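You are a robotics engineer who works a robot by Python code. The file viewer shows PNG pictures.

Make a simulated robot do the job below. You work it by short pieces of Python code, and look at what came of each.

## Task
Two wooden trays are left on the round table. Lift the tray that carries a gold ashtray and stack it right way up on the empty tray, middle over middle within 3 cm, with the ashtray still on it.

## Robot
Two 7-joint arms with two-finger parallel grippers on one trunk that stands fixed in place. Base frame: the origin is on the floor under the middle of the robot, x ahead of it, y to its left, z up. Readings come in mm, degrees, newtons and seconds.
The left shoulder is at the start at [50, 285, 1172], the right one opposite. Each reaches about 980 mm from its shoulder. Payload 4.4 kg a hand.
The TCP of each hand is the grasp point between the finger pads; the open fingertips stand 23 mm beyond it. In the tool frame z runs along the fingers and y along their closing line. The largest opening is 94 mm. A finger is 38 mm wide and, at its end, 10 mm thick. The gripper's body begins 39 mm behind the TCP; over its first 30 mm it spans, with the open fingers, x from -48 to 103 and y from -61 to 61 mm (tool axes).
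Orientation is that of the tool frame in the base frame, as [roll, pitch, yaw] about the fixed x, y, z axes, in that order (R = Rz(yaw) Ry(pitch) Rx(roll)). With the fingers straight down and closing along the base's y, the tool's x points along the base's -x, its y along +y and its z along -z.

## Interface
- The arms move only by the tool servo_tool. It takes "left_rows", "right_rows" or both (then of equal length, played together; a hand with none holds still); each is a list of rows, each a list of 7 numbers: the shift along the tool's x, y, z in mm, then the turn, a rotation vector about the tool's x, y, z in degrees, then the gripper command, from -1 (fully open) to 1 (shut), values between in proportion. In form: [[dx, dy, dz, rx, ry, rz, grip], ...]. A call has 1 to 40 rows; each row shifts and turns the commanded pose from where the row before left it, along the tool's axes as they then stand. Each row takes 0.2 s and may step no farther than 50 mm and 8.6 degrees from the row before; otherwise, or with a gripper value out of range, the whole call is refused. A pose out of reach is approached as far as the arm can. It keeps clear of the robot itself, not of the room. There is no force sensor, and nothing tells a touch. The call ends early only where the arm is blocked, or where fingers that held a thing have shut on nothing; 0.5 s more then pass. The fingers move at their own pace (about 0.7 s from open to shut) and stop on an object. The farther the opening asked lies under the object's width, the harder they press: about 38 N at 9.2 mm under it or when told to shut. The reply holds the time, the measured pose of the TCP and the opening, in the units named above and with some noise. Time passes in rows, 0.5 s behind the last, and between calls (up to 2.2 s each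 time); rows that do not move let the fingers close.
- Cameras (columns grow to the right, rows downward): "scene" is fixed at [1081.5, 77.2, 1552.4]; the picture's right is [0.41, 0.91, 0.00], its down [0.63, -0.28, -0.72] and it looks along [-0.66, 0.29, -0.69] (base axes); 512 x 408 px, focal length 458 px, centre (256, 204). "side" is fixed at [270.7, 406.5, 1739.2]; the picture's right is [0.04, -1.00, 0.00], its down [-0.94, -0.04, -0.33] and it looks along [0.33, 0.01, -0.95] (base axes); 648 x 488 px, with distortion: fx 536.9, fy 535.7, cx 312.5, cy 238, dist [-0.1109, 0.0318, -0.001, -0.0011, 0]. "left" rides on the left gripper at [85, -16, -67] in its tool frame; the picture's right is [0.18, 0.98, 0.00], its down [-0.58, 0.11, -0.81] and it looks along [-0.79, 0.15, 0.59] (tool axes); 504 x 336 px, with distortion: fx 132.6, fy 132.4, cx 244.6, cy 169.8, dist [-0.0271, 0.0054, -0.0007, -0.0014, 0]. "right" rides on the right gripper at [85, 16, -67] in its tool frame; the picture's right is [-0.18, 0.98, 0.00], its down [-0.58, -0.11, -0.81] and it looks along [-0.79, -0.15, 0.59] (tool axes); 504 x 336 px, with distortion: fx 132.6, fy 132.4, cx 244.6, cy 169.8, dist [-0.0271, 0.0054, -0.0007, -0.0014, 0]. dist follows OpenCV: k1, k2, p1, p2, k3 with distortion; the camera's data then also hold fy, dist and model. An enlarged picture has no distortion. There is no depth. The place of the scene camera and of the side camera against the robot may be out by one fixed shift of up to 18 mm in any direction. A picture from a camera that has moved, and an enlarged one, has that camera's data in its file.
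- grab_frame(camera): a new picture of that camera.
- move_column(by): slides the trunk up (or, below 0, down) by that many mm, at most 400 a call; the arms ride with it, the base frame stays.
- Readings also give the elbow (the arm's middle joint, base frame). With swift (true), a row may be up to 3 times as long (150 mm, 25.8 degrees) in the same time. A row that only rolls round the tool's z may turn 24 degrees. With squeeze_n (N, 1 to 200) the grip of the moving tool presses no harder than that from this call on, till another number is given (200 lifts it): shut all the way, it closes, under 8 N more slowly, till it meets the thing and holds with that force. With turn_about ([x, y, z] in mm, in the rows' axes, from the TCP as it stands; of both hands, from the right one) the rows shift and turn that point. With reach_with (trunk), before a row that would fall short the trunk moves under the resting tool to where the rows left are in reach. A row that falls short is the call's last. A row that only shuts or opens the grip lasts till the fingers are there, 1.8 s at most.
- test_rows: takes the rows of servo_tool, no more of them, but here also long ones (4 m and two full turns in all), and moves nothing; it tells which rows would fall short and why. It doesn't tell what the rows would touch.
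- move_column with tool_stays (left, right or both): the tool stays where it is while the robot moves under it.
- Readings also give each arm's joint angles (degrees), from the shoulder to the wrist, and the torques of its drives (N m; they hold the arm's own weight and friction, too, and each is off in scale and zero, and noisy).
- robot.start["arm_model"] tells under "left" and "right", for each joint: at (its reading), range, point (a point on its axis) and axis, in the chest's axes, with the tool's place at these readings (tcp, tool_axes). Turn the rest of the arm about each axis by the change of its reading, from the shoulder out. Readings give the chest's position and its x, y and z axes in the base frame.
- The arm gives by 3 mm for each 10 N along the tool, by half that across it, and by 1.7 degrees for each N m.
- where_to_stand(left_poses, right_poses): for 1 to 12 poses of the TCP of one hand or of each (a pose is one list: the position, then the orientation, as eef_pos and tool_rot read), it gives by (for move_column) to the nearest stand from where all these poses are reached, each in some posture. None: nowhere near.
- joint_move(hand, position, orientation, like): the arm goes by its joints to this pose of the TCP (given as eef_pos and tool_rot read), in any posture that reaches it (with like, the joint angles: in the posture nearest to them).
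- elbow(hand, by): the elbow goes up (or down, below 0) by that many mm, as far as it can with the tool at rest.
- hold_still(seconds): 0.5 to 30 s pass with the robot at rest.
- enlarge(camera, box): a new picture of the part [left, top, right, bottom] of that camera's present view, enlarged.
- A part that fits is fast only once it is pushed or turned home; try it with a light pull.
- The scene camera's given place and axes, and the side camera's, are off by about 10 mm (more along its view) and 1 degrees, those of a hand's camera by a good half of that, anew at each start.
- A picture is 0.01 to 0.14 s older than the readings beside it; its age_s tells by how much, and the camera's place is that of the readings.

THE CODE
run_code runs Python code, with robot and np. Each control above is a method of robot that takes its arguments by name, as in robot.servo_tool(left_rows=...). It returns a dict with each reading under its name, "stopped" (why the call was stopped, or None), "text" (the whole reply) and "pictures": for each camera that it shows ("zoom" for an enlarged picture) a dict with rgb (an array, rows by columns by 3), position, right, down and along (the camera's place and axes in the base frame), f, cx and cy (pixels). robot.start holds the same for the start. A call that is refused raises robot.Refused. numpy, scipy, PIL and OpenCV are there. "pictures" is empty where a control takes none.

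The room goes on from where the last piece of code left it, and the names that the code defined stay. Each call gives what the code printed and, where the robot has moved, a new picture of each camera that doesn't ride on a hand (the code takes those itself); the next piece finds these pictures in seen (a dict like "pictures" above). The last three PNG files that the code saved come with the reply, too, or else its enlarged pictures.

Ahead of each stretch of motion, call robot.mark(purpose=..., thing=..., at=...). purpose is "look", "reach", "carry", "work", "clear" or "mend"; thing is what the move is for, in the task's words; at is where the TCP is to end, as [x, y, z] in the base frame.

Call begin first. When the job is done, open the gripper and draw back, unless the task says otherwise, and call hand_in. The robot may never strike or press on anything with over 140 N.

Request:
begin()

```text
The code runs in /workdir/runs/start0.
t: 0.0
left_eef_pos: [341.3, 454.3, 1136.2]
left_tool_rot: [180.0, 0.0, -180.0]
left_grip_width: 93.9
left_joint angles: [-3.3, 85.6, 28.7, 133.7, 105.0, -111.2, 45.3]
left_joint torques: [8.17, 22.39, 8.36, -1.59, -0.14, -0.08, -0.08]
left_elbow: [68.6, 704.8, 1151.3]
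right_eef_pos: [510.4, 1.0, 1132.1]
right_tool_rot: [-180.0, 0.0, -179.9]
right_grip_width: 94.0
right_joint angles: [88.8, 15.1, -71.6, 100.3, -87.9, 108.0, -94.6]
right_joint torques: [23.93, 0.51, 11.3, -0.37, 0.47, 0.5, -0.69]
right_elbow: [460.5, -374.4, 1171.5]
trunk travel left (down, up): [-251.0, 313.0]
chest position: [0.1, -0.5, 1172.8]
chest axes: [[1.0, 0.0, 0.0], [0.0, 1.0, 0.0], [0.0, 0.0, 1.0]]
at 0 s; pictures: scene, side
```

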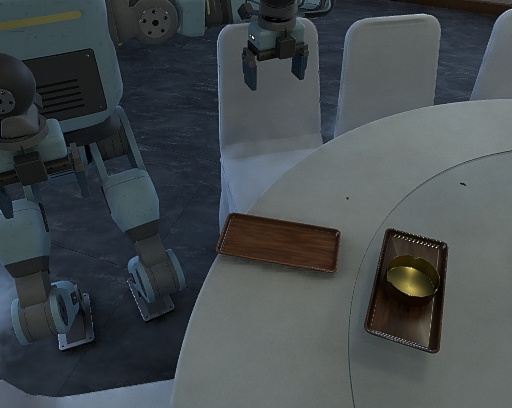

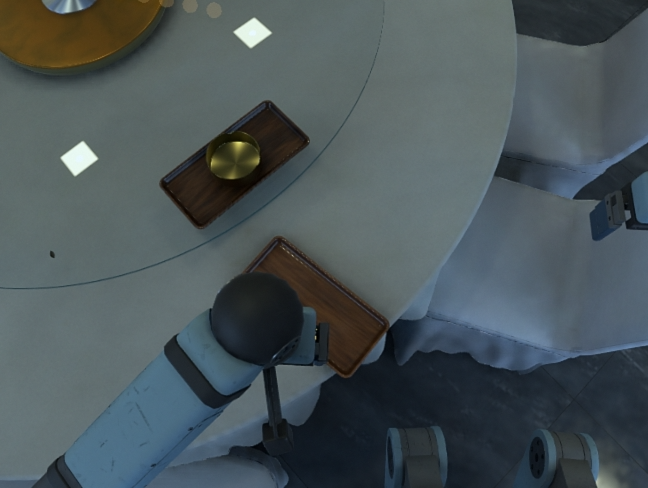

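```python
import numpy as np, cv2
from PIL import Image
print(robot.start.keys())
for k,v in robot.start.items():
    if k not in ('pictures','text'): print(k, v)
for k,p in robot.start['pictures'].items():
    print(k,{a:(b if a!='rgb' else b.shape) for a,b in p.items()})
def save(p,name): Image.fromarray(p['rgb']).save(name)
r1=robot.enlarge(camera='scene',box=[340,210,480,370]); zs1=r1['pictures']['zoom']; save(zs1,'zs1.png')
r2=robot.enlarge(camera='scene',box=[200,180,360,300]); zs2=r2['pictures']['zoom']; save(zs2,'zs2.png')
r3=robot.enlarge(camera='side',box=[145,85,325,240]); zd1=r3['pictures']['zoom']; save(zd1,'zd1.png')
for p in (zs1,zs2,zd1): print({a:(b if a!='rgb' else b.shape) for a,b in p.items()})
```

```text
dict_keys(['stopped', 'text', 't', 'left_eef_pos', 'left_tool_rot', 'left_grip_width', 'left_joint angles', 'left_joint torques', 'left_elbow', 'right_eef_pos', 'right_tool_rot', 'right_grip_width', 'right_joint angles', 'right_joint torques', 'right_elbow', 'trunk travel left (down, up)', 'chest position', 'chest axes', 'pictures', 'arm_model'])
stopped None
t 0.0
left_eef_pos [341.3, 454.3, 1136.2]
left_tool_rot [180.0, 0.0, -180.0]
left_grip_width 93.9
left_joint angles [-3.3, 85.6, 28.7, 133.7, 105.0, -111.2, 45.3]
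left_joint torques [8.17, 22.39, 8.36, -1.59, -0.14, -0.08, -0.08]
left_elbow [68.6, 704.8, 1151.3]
right_eef_pos [510.4, 1.0, 1132.1]
right_tool_rot [-180.0, 0.0, -179.9]
right_grip_width 94.0
right_joint angles [88.8, 15.1, -71.6, 100.3, -87.9, 108.0, -94.6]
right_joint torques [23.93, 0.51, 11.3, -0.37, 0.47, 0.5, -0.69]
right_elbow [460.5, -374.4, 1171.5]
trunk travel left (down, up) [-251.0, 313.0]
chest position [0.1, -0.5, 1172.8]
chest axes [[1.0, 0.0, 0.0], [0.0, 1.0, 0.0], [0.0, 0.0, 1.0]]
arm_model {'left': {'at': [-3.31, 85.61, 28.74, 133.72, 104.97, -111.21, 45.26], 'range': [[-66.0, 170.0], [-23.0, 147.0], [-147.0, 147.0], [2.0, 144.0], [-164.0, 164.0], [-115.0, 115.0], [-172.0, 172.0]], 'point': [[50.0, 209.4, 0.0], [50.0, 285.0, 0.0], [49.4, 410.6, -9.6], [66.2, 704.5, -23.5], [162.5, 634.6, 27.6], [340.9, 454.4, 126.1], [340.9, 454.4, 71.1]], 'axis': [[0.0, -1.0, 0.0], [0.9983, 0.0, -0.0578], [0.0044, -0.9971, 0.0764], [0.4295, -0.0671, -0.9005], [-0.6557, 0.6626, -0.3621], [-0.7109, -0.7033, 0.0002], [-0.0001, 0.0005, 1.0]], 'slides': [False, False, False, False, False, False, False], 'tcp': [340.9, 454.3, -35.9], 'tool_axes': [[-1.0, 0.0008, -0.0001], [0.0008, 1.0, -0.0005], [0.0001, -0.0005, -1.0]]}, 'right': {'at': [88.76, 15.08, -71.58, 100.31, -87.89, 108.02, -94.63], 'range': [[-66.0, 170.0], [-23.0, 147.0], [-147.0, 147.0], [2.0, 144.0], [-164.0, 164.0], [-115.0, 115.0], [-172.0, 172.0]], 'point': [[50.0, -209.4, 0.0], [50.0, -285.0, 0.0], [171.6, -317.8, -2.6], [460.5, -376.0, -2.5], [490.2, -256.5, 37.8], [511.1, 1.3, 121.9], [511.1, 1.3, 66.9]], 'axis': [[0.0, -1.0, 0.0], [-0.0216, 0.0, -0.9998], [0.9653, -0.2602, -0.0208], [-0.0618, -0.3051, 0.9503], [0.0768, 0.9479, 0.3093], [-0.9967, 0.0807, 0.0], [0.0, 0.0, -1.0]], 'slides': [False, False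, False, False, False, False, False], 'tcp': [511.1, 1.3, -40.1], 'tool_axes': [[-1.0, 0.0, 0.0], [0.0, 1.0, 0.0], [0.0, 0.0, -1.0]]}}
scene {'position': array([1081.5,   77.2, 1552.4]), 'right': array([0.4055, 0.9141, 0.    ]), 'down': array([ 0.6349, -0.2817, -0.7194]), 'along': array([-0.6576,  0.2917, -0.6946]), 'f': 458.3, 'cx': 256.0, 'cy': 204.0, 'age_s': 0.072, 'rgb': (408, 512, 3)}
right {'position': array([ 427. ,   17.8, 1198.3]), 'right': array([1.839e-01, 9.829e-01, 9.000e-04]), 'down': array([ 0.5822, -0.1097,  0.8056]), 'along': array([ 0.792 , -0.1476, -0.5924]), 'f': 132.6, 'cx': 244.6, 'cy': 169.8, 'fy': 132.4, 'dist': array([-0.0271,  0.0054, -0.0007, -0.0014,  0.    ]), 'model': 'radial', 'age_s': 0.047, 'rgb': (336, 504, 3)}
left {'position': array([ 258.2,  440.4, 1203.1]), 'right': array([-0.1832,  0.9831, -0.0013]), 'down': array([0.5821, 0.1095, 0.8057]), 'along': array([ 0.7922,  0.1468, -0.5923]), 'f': 132.6, 'cx': 244.6, 'cy': 169.8, 'fy': 132.4, 'dist': array([-0.0271,  0.0054, -0.0007, -0.0014,  0.    ]), 'model': 'radial', 'age_s': 0.039, 'rgb': (336, 504, 3)}
side {'position': array([ 270.7,  406.5, 1739.2]), 'right': array([ 0.0447, -0.999 ,  0.    ]), 'down': array([-0.9447, -0.0422, -0.3253]), 'along': array([ 0.325 ,  0.0145, -0.9456]), 'f': 536.9, 'cx': 312.5, 'cy': 238.0, 'fy': 535.7, 'dist': array([-0.1109,  0.0318, -0.001 , -0.0011,  0.    ]), 'model': 'radial', 'age_s': 0.083, 'rgb': (488, 648, 3)}
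{'position': array([1081.5,   77.2, 1552.4]), 'right': array([0.4055, 0.9141, 0.    ]), 'down': array([ 0.6349, -0.2817, -0.7194]), 'along': array([-0.6576,  0.2917, -0.6946]), 'f': 1168.5, 'cx': -136.7, 'cy': -15.3, 'age_s': 0.072, 'rgb': (408, 512, 3)}
{'position': array([1081.5,   77.2, 1552.4]), 'right': array([0.4055, 0.9141, 0.    ]), 'down': array([ 0.6349, -0.2817, -0.7194]), 'along': array([-0.6576,  0.2917, -0.6946]), 'f': 1466.4, 'cx': 179.2, 'cy': 88.8, 'age_s': 0.072, 'rgb': (408, 512, 3)}
{'position': array([ 270.7,  406.5, 1739.2]), 'right': array([ 0.0447, -0.999 ,  0.    ]), 'down': array([-0.9447, -0.0422, -0.3253]), 'along': array([ 0.325 ,  0.0145, -0.9456]), 'f': 1655.1, 'cx': 567.1, 'cy': 481.2, 'age_s': 0.083, 'rgb': (488, 648, 3)}
at 0 s; pictures: zs1.png, zs2.png, zd1.png
```

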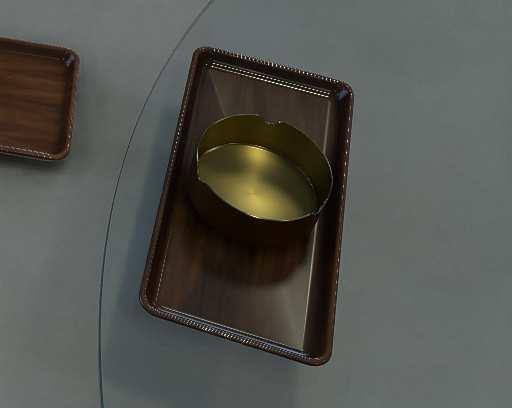

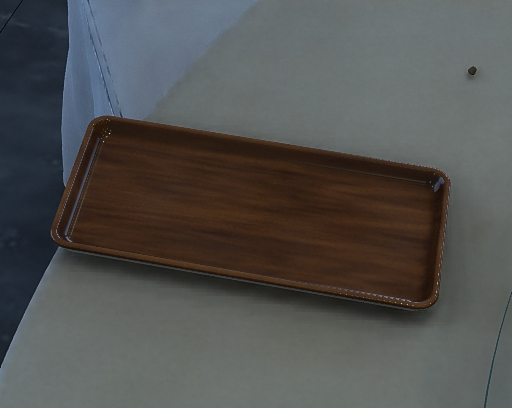

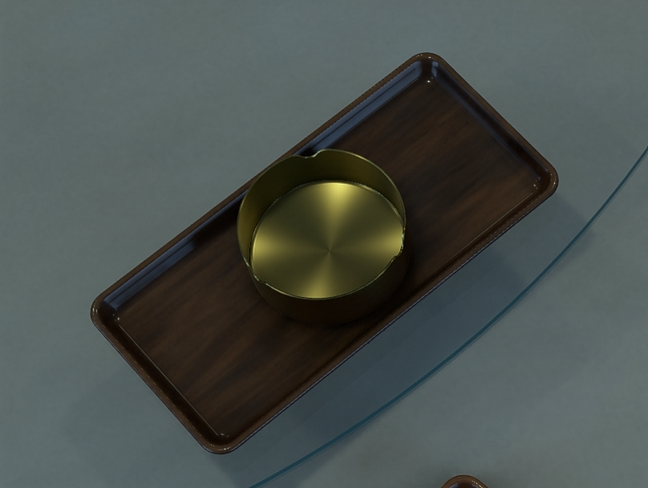

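```python
pl=robot.grab_frame(camera='left')['pictures']['left']; pr=robot.grab_frame(camera='right')['pictures']['right']
def saveup(p,name,s=2): Image.fromarray(cv2.resize(p['rgb'],None,fx=s,fy=s,interpolation=cv2.INTER_CUBIC)).save(name)
saveup(pl,'l.png'); saveup(pr,'r.png')
zd2=robot.enlarge(camera='side',box=[230,225,410,385])['pictures']['zoom']; save(zd2,'zd2.png')
```

```text
at 0 s; pictures: l.png, r.png, zd2.png
```

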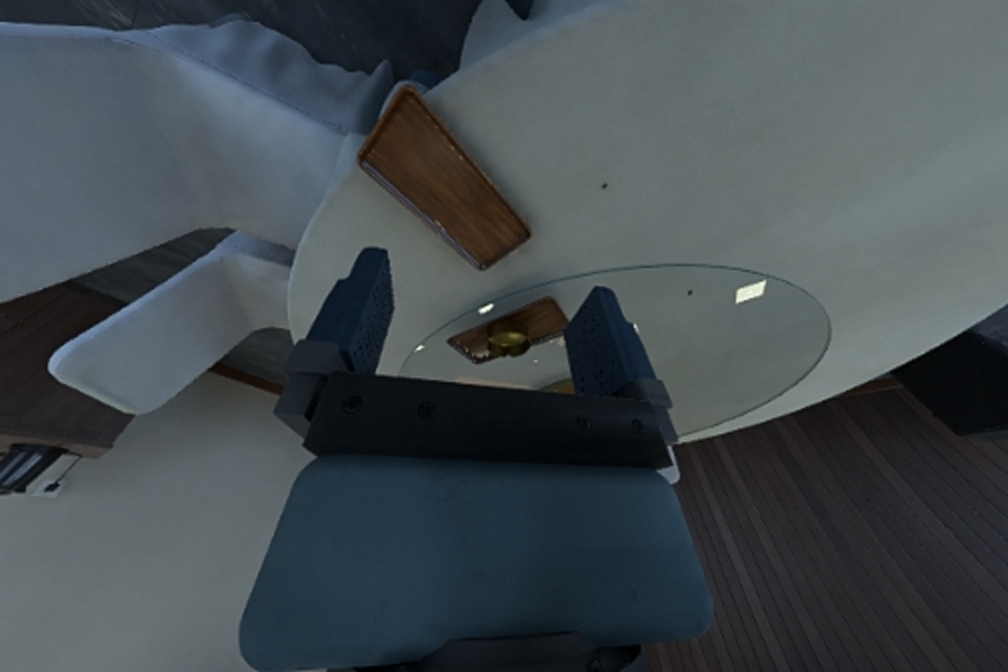

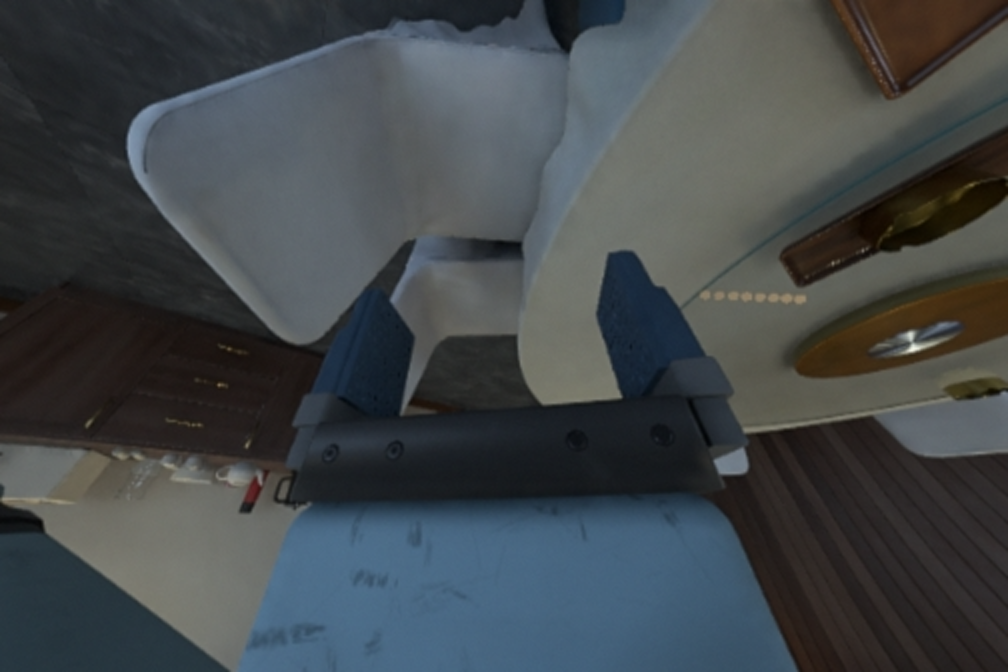

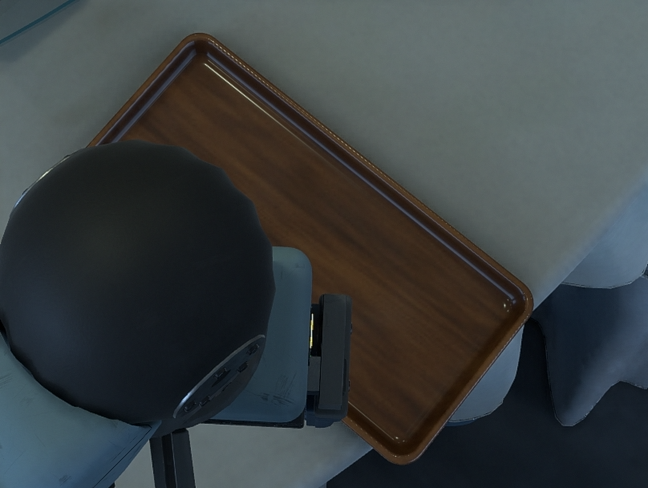

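```python
from scipy.spatial.transform import Rotation as Rot
from scipy.optimize import least_squares
def camR(p): return np.array([p['right'],p['down'],p['along']],float)
def Kof(p): return np.array([[p['f'],0,p['cx']],[0,p.get('fy',p['f']),p['cy']],[0,0,1.]])
def ray(p,uv):
    d=p.get('dist',None)
    n=cv2.undistortPointsIter(np.array([[uv]],float),Kof(p),None if d is None else np.array(d,float),None,None,(3,100,1e-9))[0,0]
    v=camR(p).T@np.array([n[0],n[1],1.]); return np.array(p['position'],float),v/np.linalg.norm(v)
def proj(p,X):
    X=np.atleast_2d(np.array(X,float)); c=(X-p['position'])@camR(p).T
    d=p.get('dist',None)
    return cv2.projectPoints(c,np.zeros(3),np.zeros(3),Kof(p),None if d is None else np.array(d,float))[0][:,0]
def tri(obs):
    A=np.zeros((3,3));b=np.zeros(3);rs=[ray(p,uv) for p,uv in obs]
    for o,v in rs:
        M=np.eye(3)-np.outer(v,v);A+=M;b+=M@o
    X=np.linalg.solve(A,b); return X,[round(float(np.linalg.norm(np.cross(X-o,v))),1) for o,v in rs]
def onz(p,uv,z):
    o,v=ray(p,uv); return o+v*(z-o[2])/v[2]
np.set_printoptions(precision=1,suppress=True)
A=[]
for a,b in [((196,44),(220,460)),((356,86),(85,308)),((329,369),(426,46)),((136,305),(564,183))]:
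    X,e=tri([(zs1,a),(zd1,b)]);A.append(X);print(X,e)
A=np.array(A);print([np.linalg.norm(A[i]-A[(i+1)%4]) for i in range(4)],A.mean(0))
print('ash bottom',tri([(zs1,(251,194)),(zd1,(330,250))]))
print('notch',tri([(zs1,(272,123)),(zd1,(254,279))]),tri([(zs1,(316,212)),(zd1,(308,156))]),tri([(zs1,(201,180)),(zd1,(400,255))]))
B=[]
for a,b in [((94,113),(402,471)),((454,169),None),((434,313),(196,26)),((47,245),(540,298))]:
    if b is None: continue
    X,e=tri([(zs2,a),(zd2,b)]);B.append(X);print(X,e)
print(np.linalg.norm(B[0]-B[2]),np.linalg.norm(B[1]-B[2]))
```

```text
[581.6 614.8 833.7] [8.2, 8.2]
[673.4 706.2 834.4] [8.4, 8.4]
[863.1 516.6 837.9] [6.8, 6.8]
[771.2 425.9 837.2] [5.6, 5.6]
[np.float64(129.5216346296697), np.float64(268.23933094295967), np.float64(129.14124604884802), np.float64(267.65820869078425)] [722.3 565.9 835.8]
ash bottom (array([722.7, 565.2, 827.1]), [7.7, 7.7])
notch (array([688.3, 603.4, 854. ]), [7.6, 7.6]) (array([769.3, 578.4, 857.3]), [8.1, 8.1]) (array([709.8, 520.4, 852.4]), [5.8, 5.8])
[338.6 343.8 767. ] [7.0, 7.0]
[606.4 481.5 769.2] [7.6, 7.6]
[444.6 264.6 765.9] [5.0, 5.0]
132.2735122221004 270.6464962512532
at 0 s; pictures: none, as the robot has not moved
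```

```python
def zoom(cam,box,name=None,s=1):
    p=robot.enlarge(camera=cam,box=[int(b) for b in box])['pictures']['zoom']
    if name: saveup(p,name,s)
    return p
zl1=zoom('left',[212,136,296,192],'zl1.png',2)
zr1=zoom('right',[384,62,504,152],'zr1.png',2)
zl2=zoom('left',[150,36,306,140],'zl2.png',2)
for p in (zl1,zr1,zl2): print({a:(b if a!='rgb' else b.shape) for a,b in p.items()})
```

```text
{'position': array([ 258.2,  440.4, 1203.1]), 'right': array([-0.2,  1. , -0. ]), 'down': array([0.6, 0.1, 0.8]), 'along': array([ 0.8,  0.1, -0.6]), 'f': 779.1, 'cx': 195.6, 'cy': 200.1, 'age_s': 0.039, 'rgb': (332, 504, 3)}
{'position': array([ 427. ,   17.8, 1198.3]), 'right': array([0.2, 1. , 0. ]), 'down': array([ 0.6, -0.1,  0.8]), 'along': array([ 0.8, -0.1, -0.6]), 'f': 469.5, 'cx': -444.8, 'cy': 395.0, 'age_s': 0.047, 'rgb': (332, 504, 3)}
{'position': array([ 258.2,  440.4, 1203.1]), 'right': array([-0.2,  1. , -0. ]), 'down': array([0.6, 0.1, 0.8]), 'along': array([ 0.8,  0.1, -0.6]), 'f': 408.9, 'cx': 303.7, 'cy': 423.7, 'age_s': 0.039, 'rgb': (332, 504, 3)}
at 0 s; pictures: zl1.png, zr1.png, zl2.png
```

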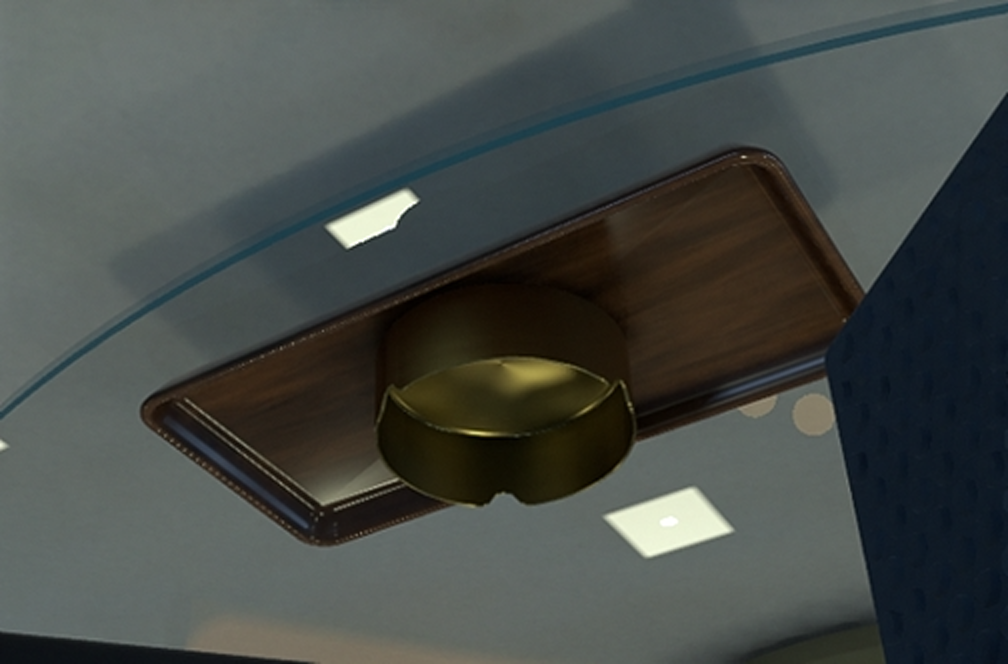

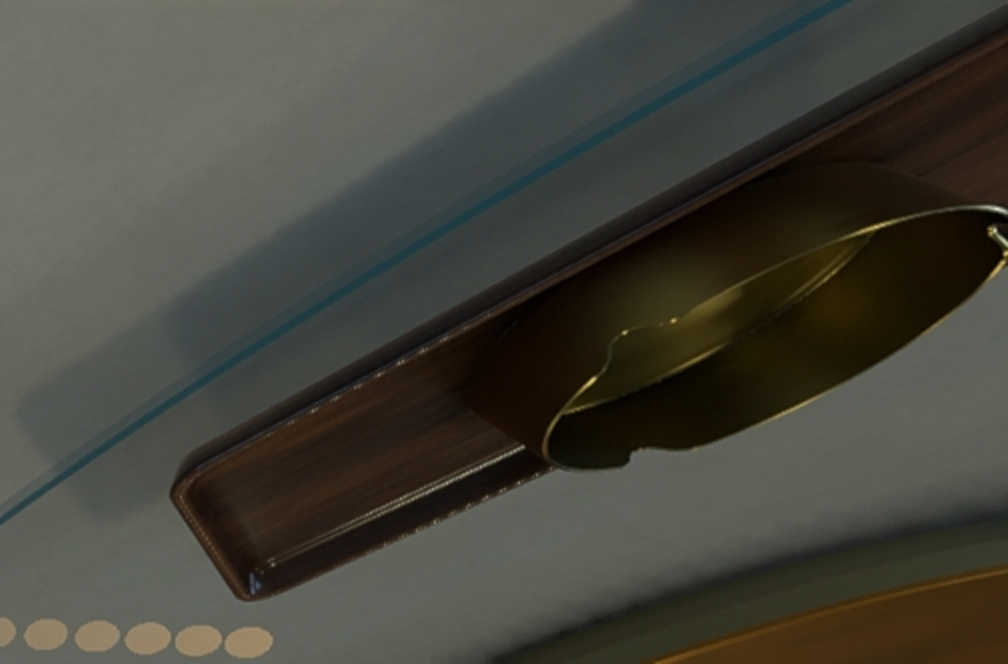

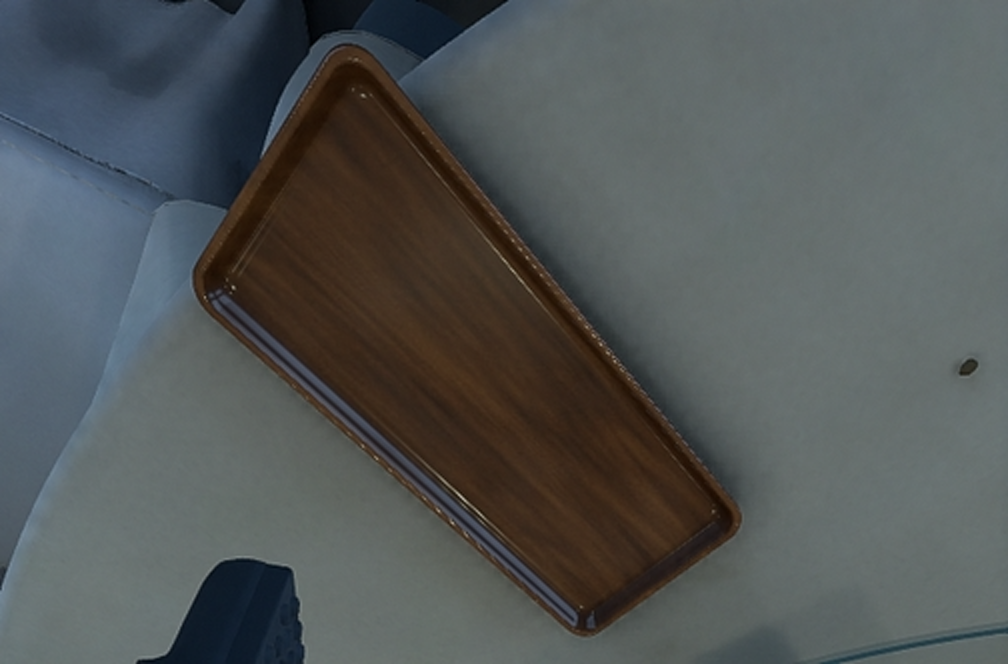

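```python
def bright(img,g=0.6): return (255*(img/255.)**g).astype(np.uint8)
def saveb(p,name,s=2,g=0.6): Image.fromarray(cv2.resize(bright(p['rgb'],g),None,fx=s,fy=s,interpolation=cv2.INTER_CUBIC)).save(name)
zs3=zoom('scene',[280,215,365,283]); saveb(zs3,'zs3.png')
zs4=zoom('scene',[372,222,457,290]); saveb(zs4,'zs4.png')
zd3=zoom('side',[152,152,260,233]); saveb(zd3,'zd3.png')
```

```text
at 0 s; pictures: zs3.png, zs4.png, zd3.png
```

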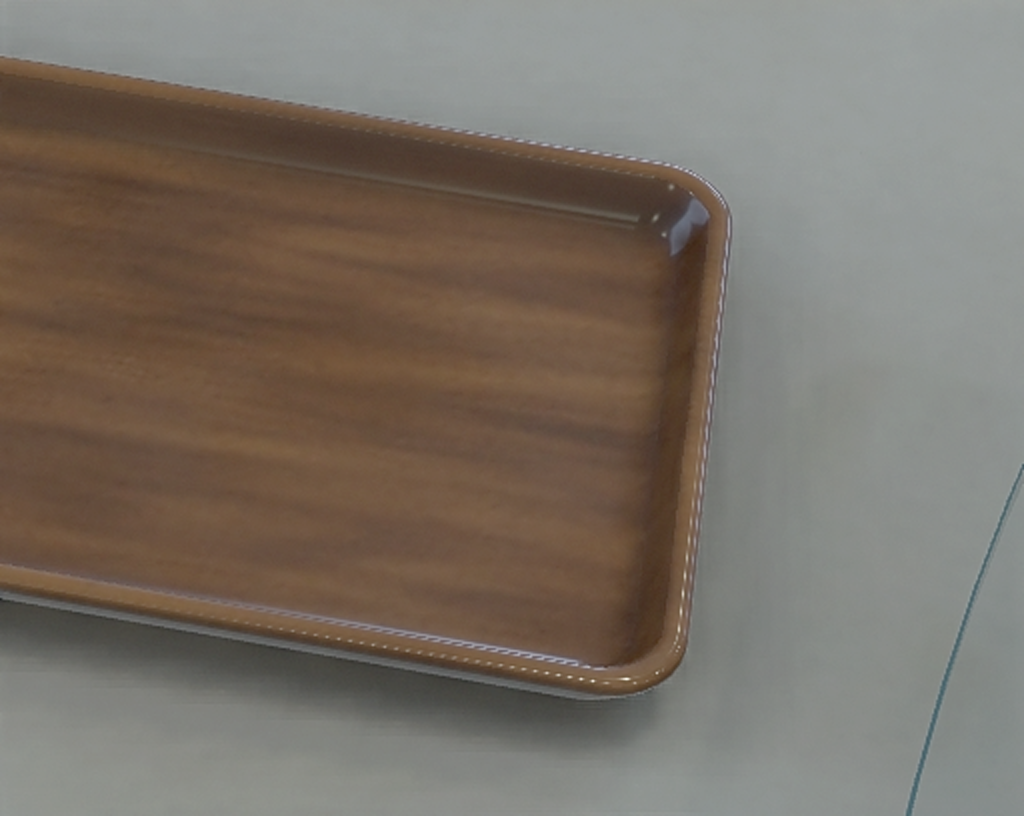

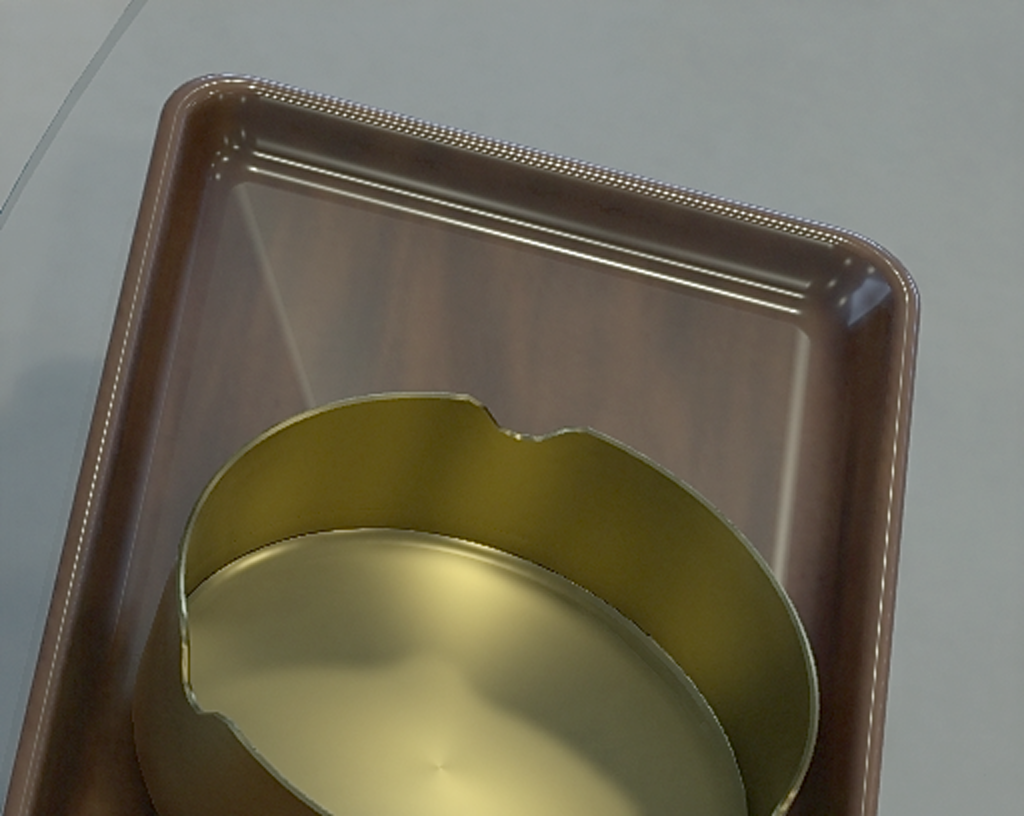

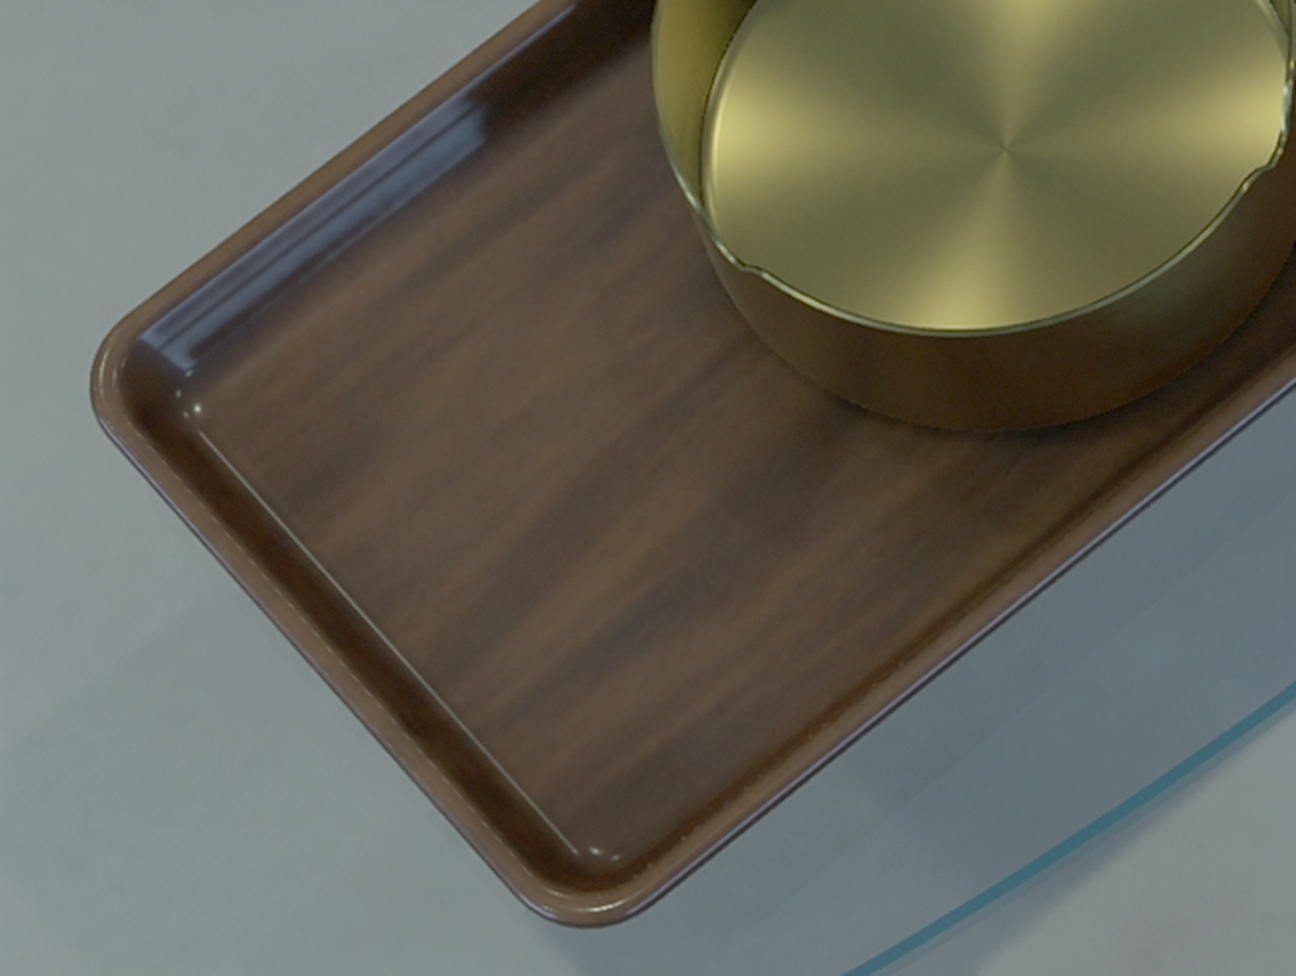

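```python
zs5=zoom('scene',[233,25,318,93]); saveb(zs5,'zs5.png')
zd5=zoom('side',[560,170,648,251]); saveb(zd5,'zd5.png')
zl5=zoom('left',[135,100,345,240]); saveb(zl5,'zl5.png')
```

```text
at 0 s; pictures: zs5.png, zd5.png, zl5.png
```

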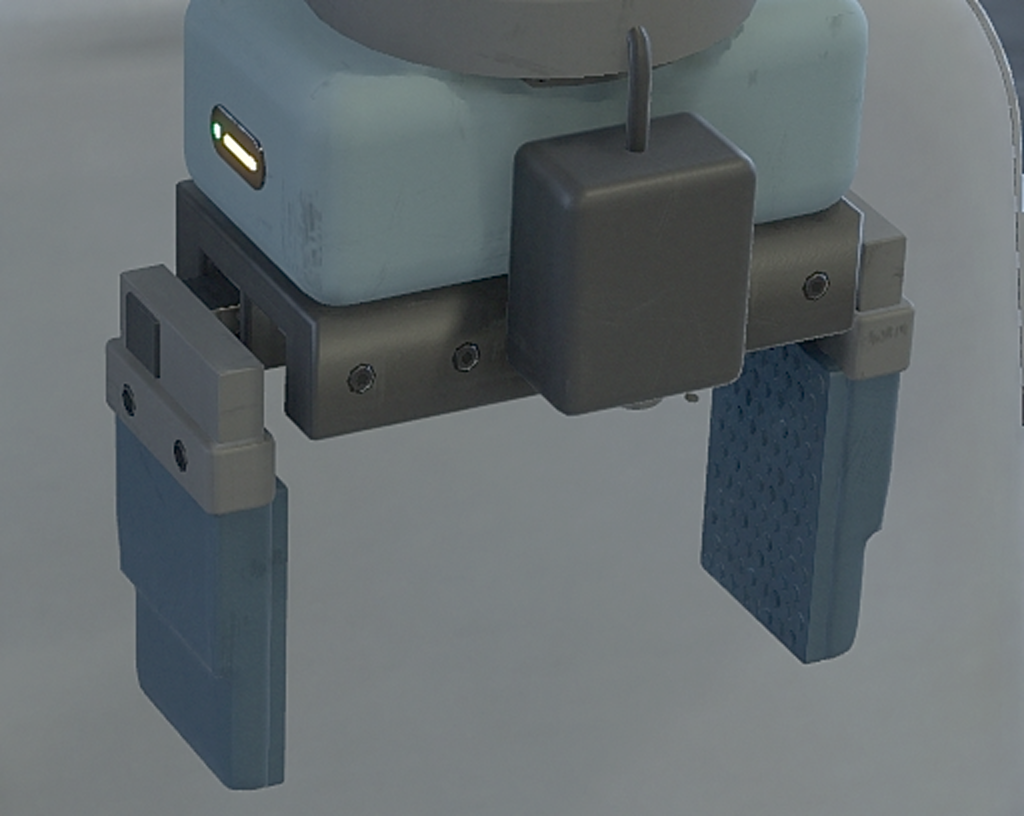

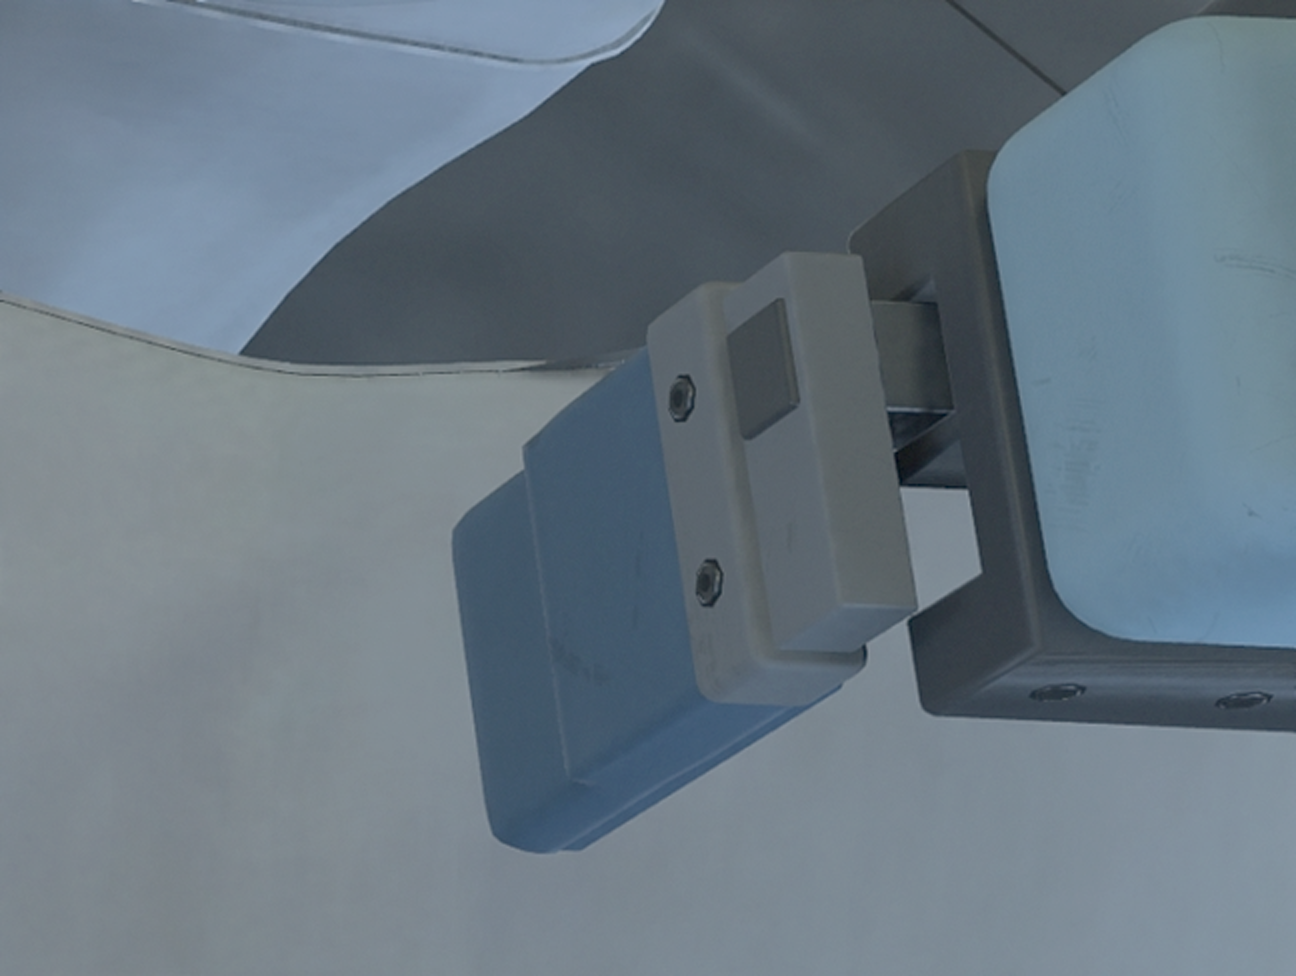

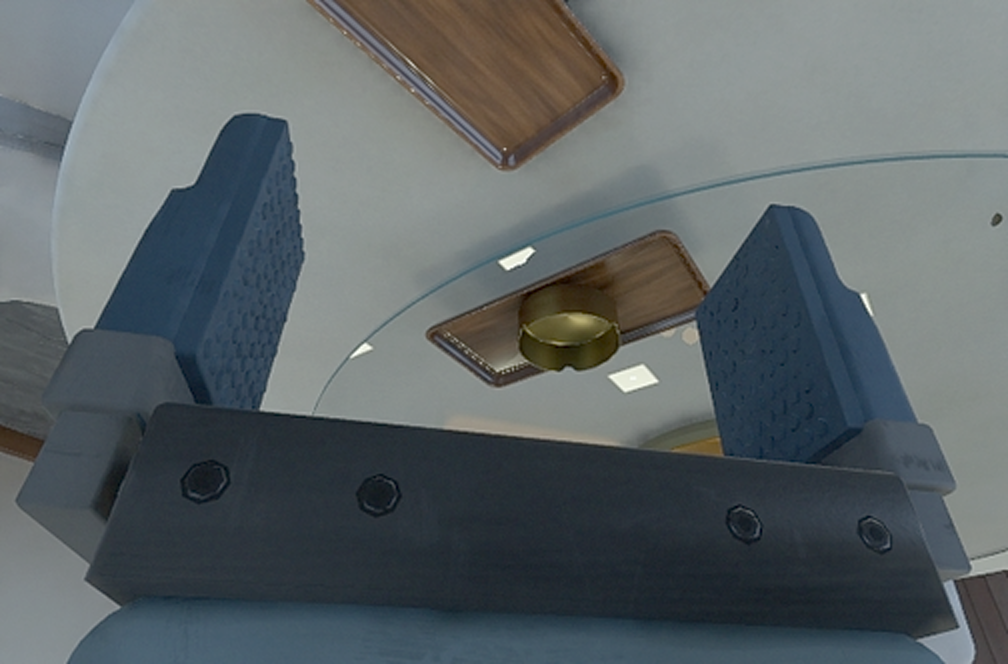

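```python
def Rof(rpy): return Rot.from_euler('xyz',rpy,degrees=True).as_matrix()
S=robot.start
TL0=(np.array(S['left_eef_pos']),Rof(S['left_tool_rot'])); TR0=(np.array(S['right_eef_pos']),Rof(S['right_tool_rot']))
def t2b(T,x): return T[0]+np.array(x,float)@T[1].T
for x in [(-19,-47,23),(-19,47,23),(19,47,23),(19,-47,23)]:
    print(x,proj(zs5,t2b(TL0,x))*2+.5,proj(zl5,t2b(TL0,x))*2+.5,proj(zd5,t2b(TR0,x))*2+.5)
zr5=zoom('right',[135,105,375,265]); saveb(zr5,'zr5.png')
zs6=zoom('scene',[0,135,105,219]); saveb(zs6,'zs6.png')
zd6=zoom('side',[255,295,363,376]); saveb(zd6,'zd6.png')
g=robot.grab_frame(camera='left'); print({k:v for k,v in g.items() if k!='pictures'})
```

```text
(-19, -47, 23) [[336.9 673.2]] [[281.7 251.4]] [[1418.4  629.3]]
(-19, 47, 23) [[858.4 556.7]] [[701.6 303.1]] [[552.3 594.9]]
(19, 47, 23) [[751.4 456.6]] [[786.6 175.7]] [[600.1 924.8]]
(19, -47, 23) [[241.2 566.8]] [[251.1  90.5]] [[1482.5  960.6]]
{'stopped': None, 'text': 'taken', 'taken': ''}
at 0 s; pictures: zr5.png, zs6.png, zd6.png
```

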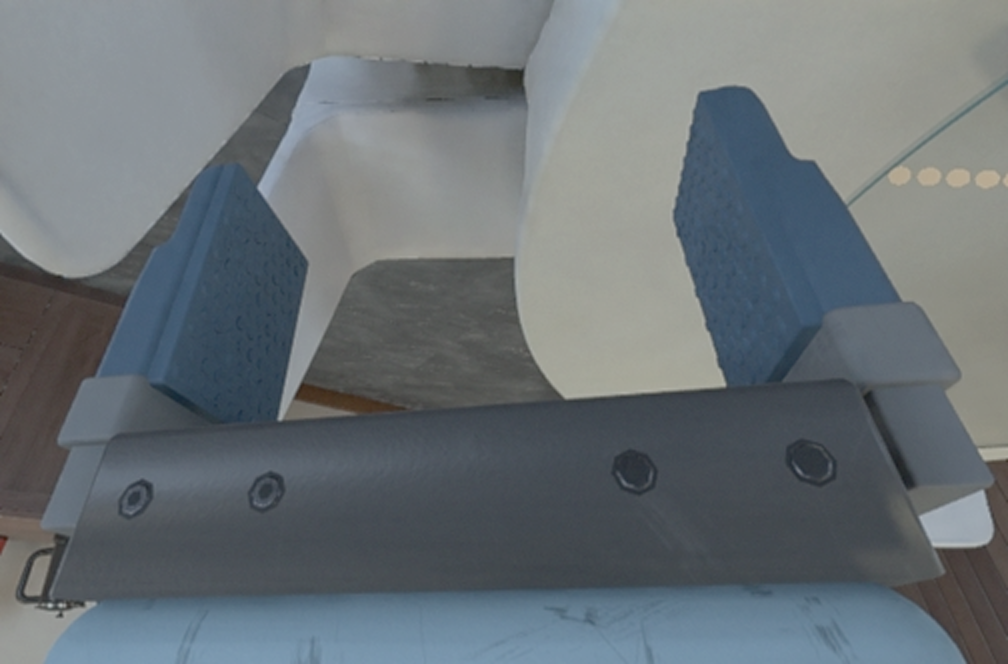

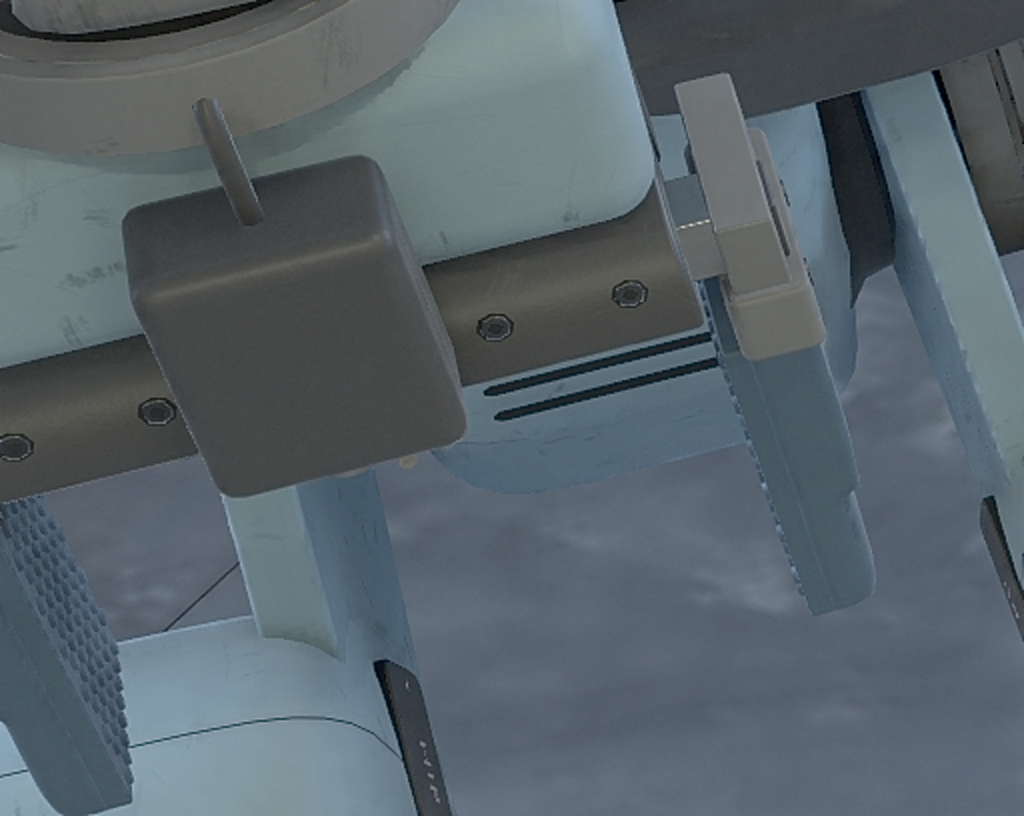

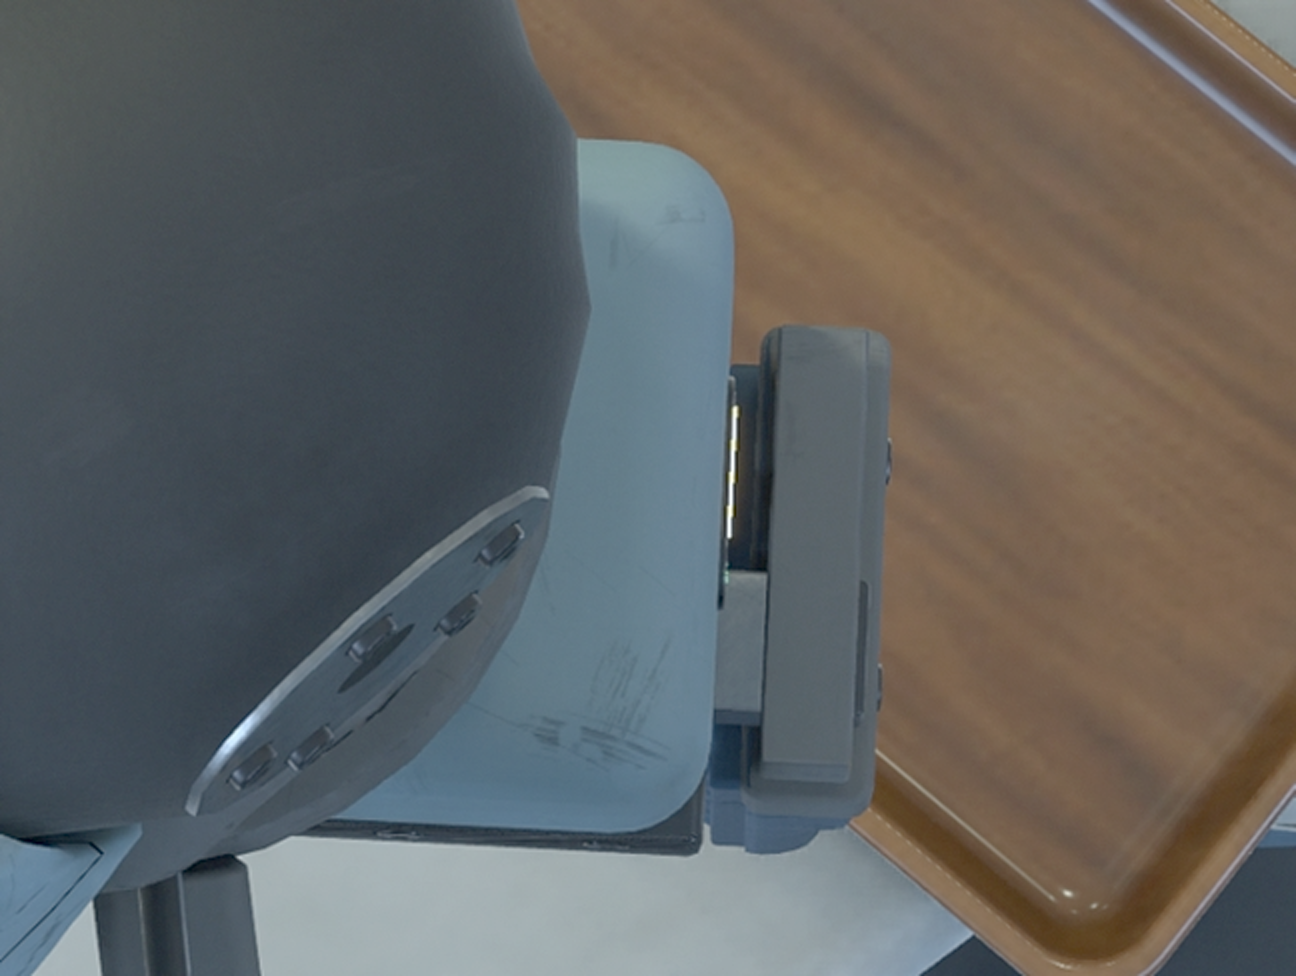

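```python
zs7=zoom('scene',[420,150,505,218]); zd7=zoom('side',[0,214,108,295]); zl7=zoom('left',[300,120,384,176])
def blob(p,uv,R=14):
    g=p['rgb'].astype(float).mean(2); u,v=int(uv[0]),int(uv[1]); w=g[v-R:v+R+1,u-R:u+R+1]; bg=np.median(w); m=np.clip(bg-w-0.35*(bg-w.min()),0,0.3*(bg-w.min()))
    yy,xx=np.mgrid[-R:R+1,-R:R+1]; return np.array([u+(m*xx).sum()/m.sum(),v+(m*yy).sum()/m.sum()])
def tozoom(p,uv,z):
    o,v=ray(p,uv); return proj(z,o+v*500)[0]
P0=S['pictures']
c2=[blob(zs7,tozoom(P0['scene'],(463,184),zs7),30),blob(zd7,tozoom(P0['side'],(52,254),zd7),35),blob(zl7,tozoom(P0['left'],(345,146.5),zl7),25)]
print(c2)
zs8=zoom('scene',[370,245,455,313]); saveb(zs8,'zs8.png')
zd8=zoom('side',[180,115,288,196]); saveb(zd8,'zd8.png')
saveb(zl1,'zl1.png')
```

```text
[array([259. , 203.9]), array([318.8, 241.4]), array([264.7, 156.8])]
at 0 s; pictures: zs8.png, zd8.png, zl1.png
```

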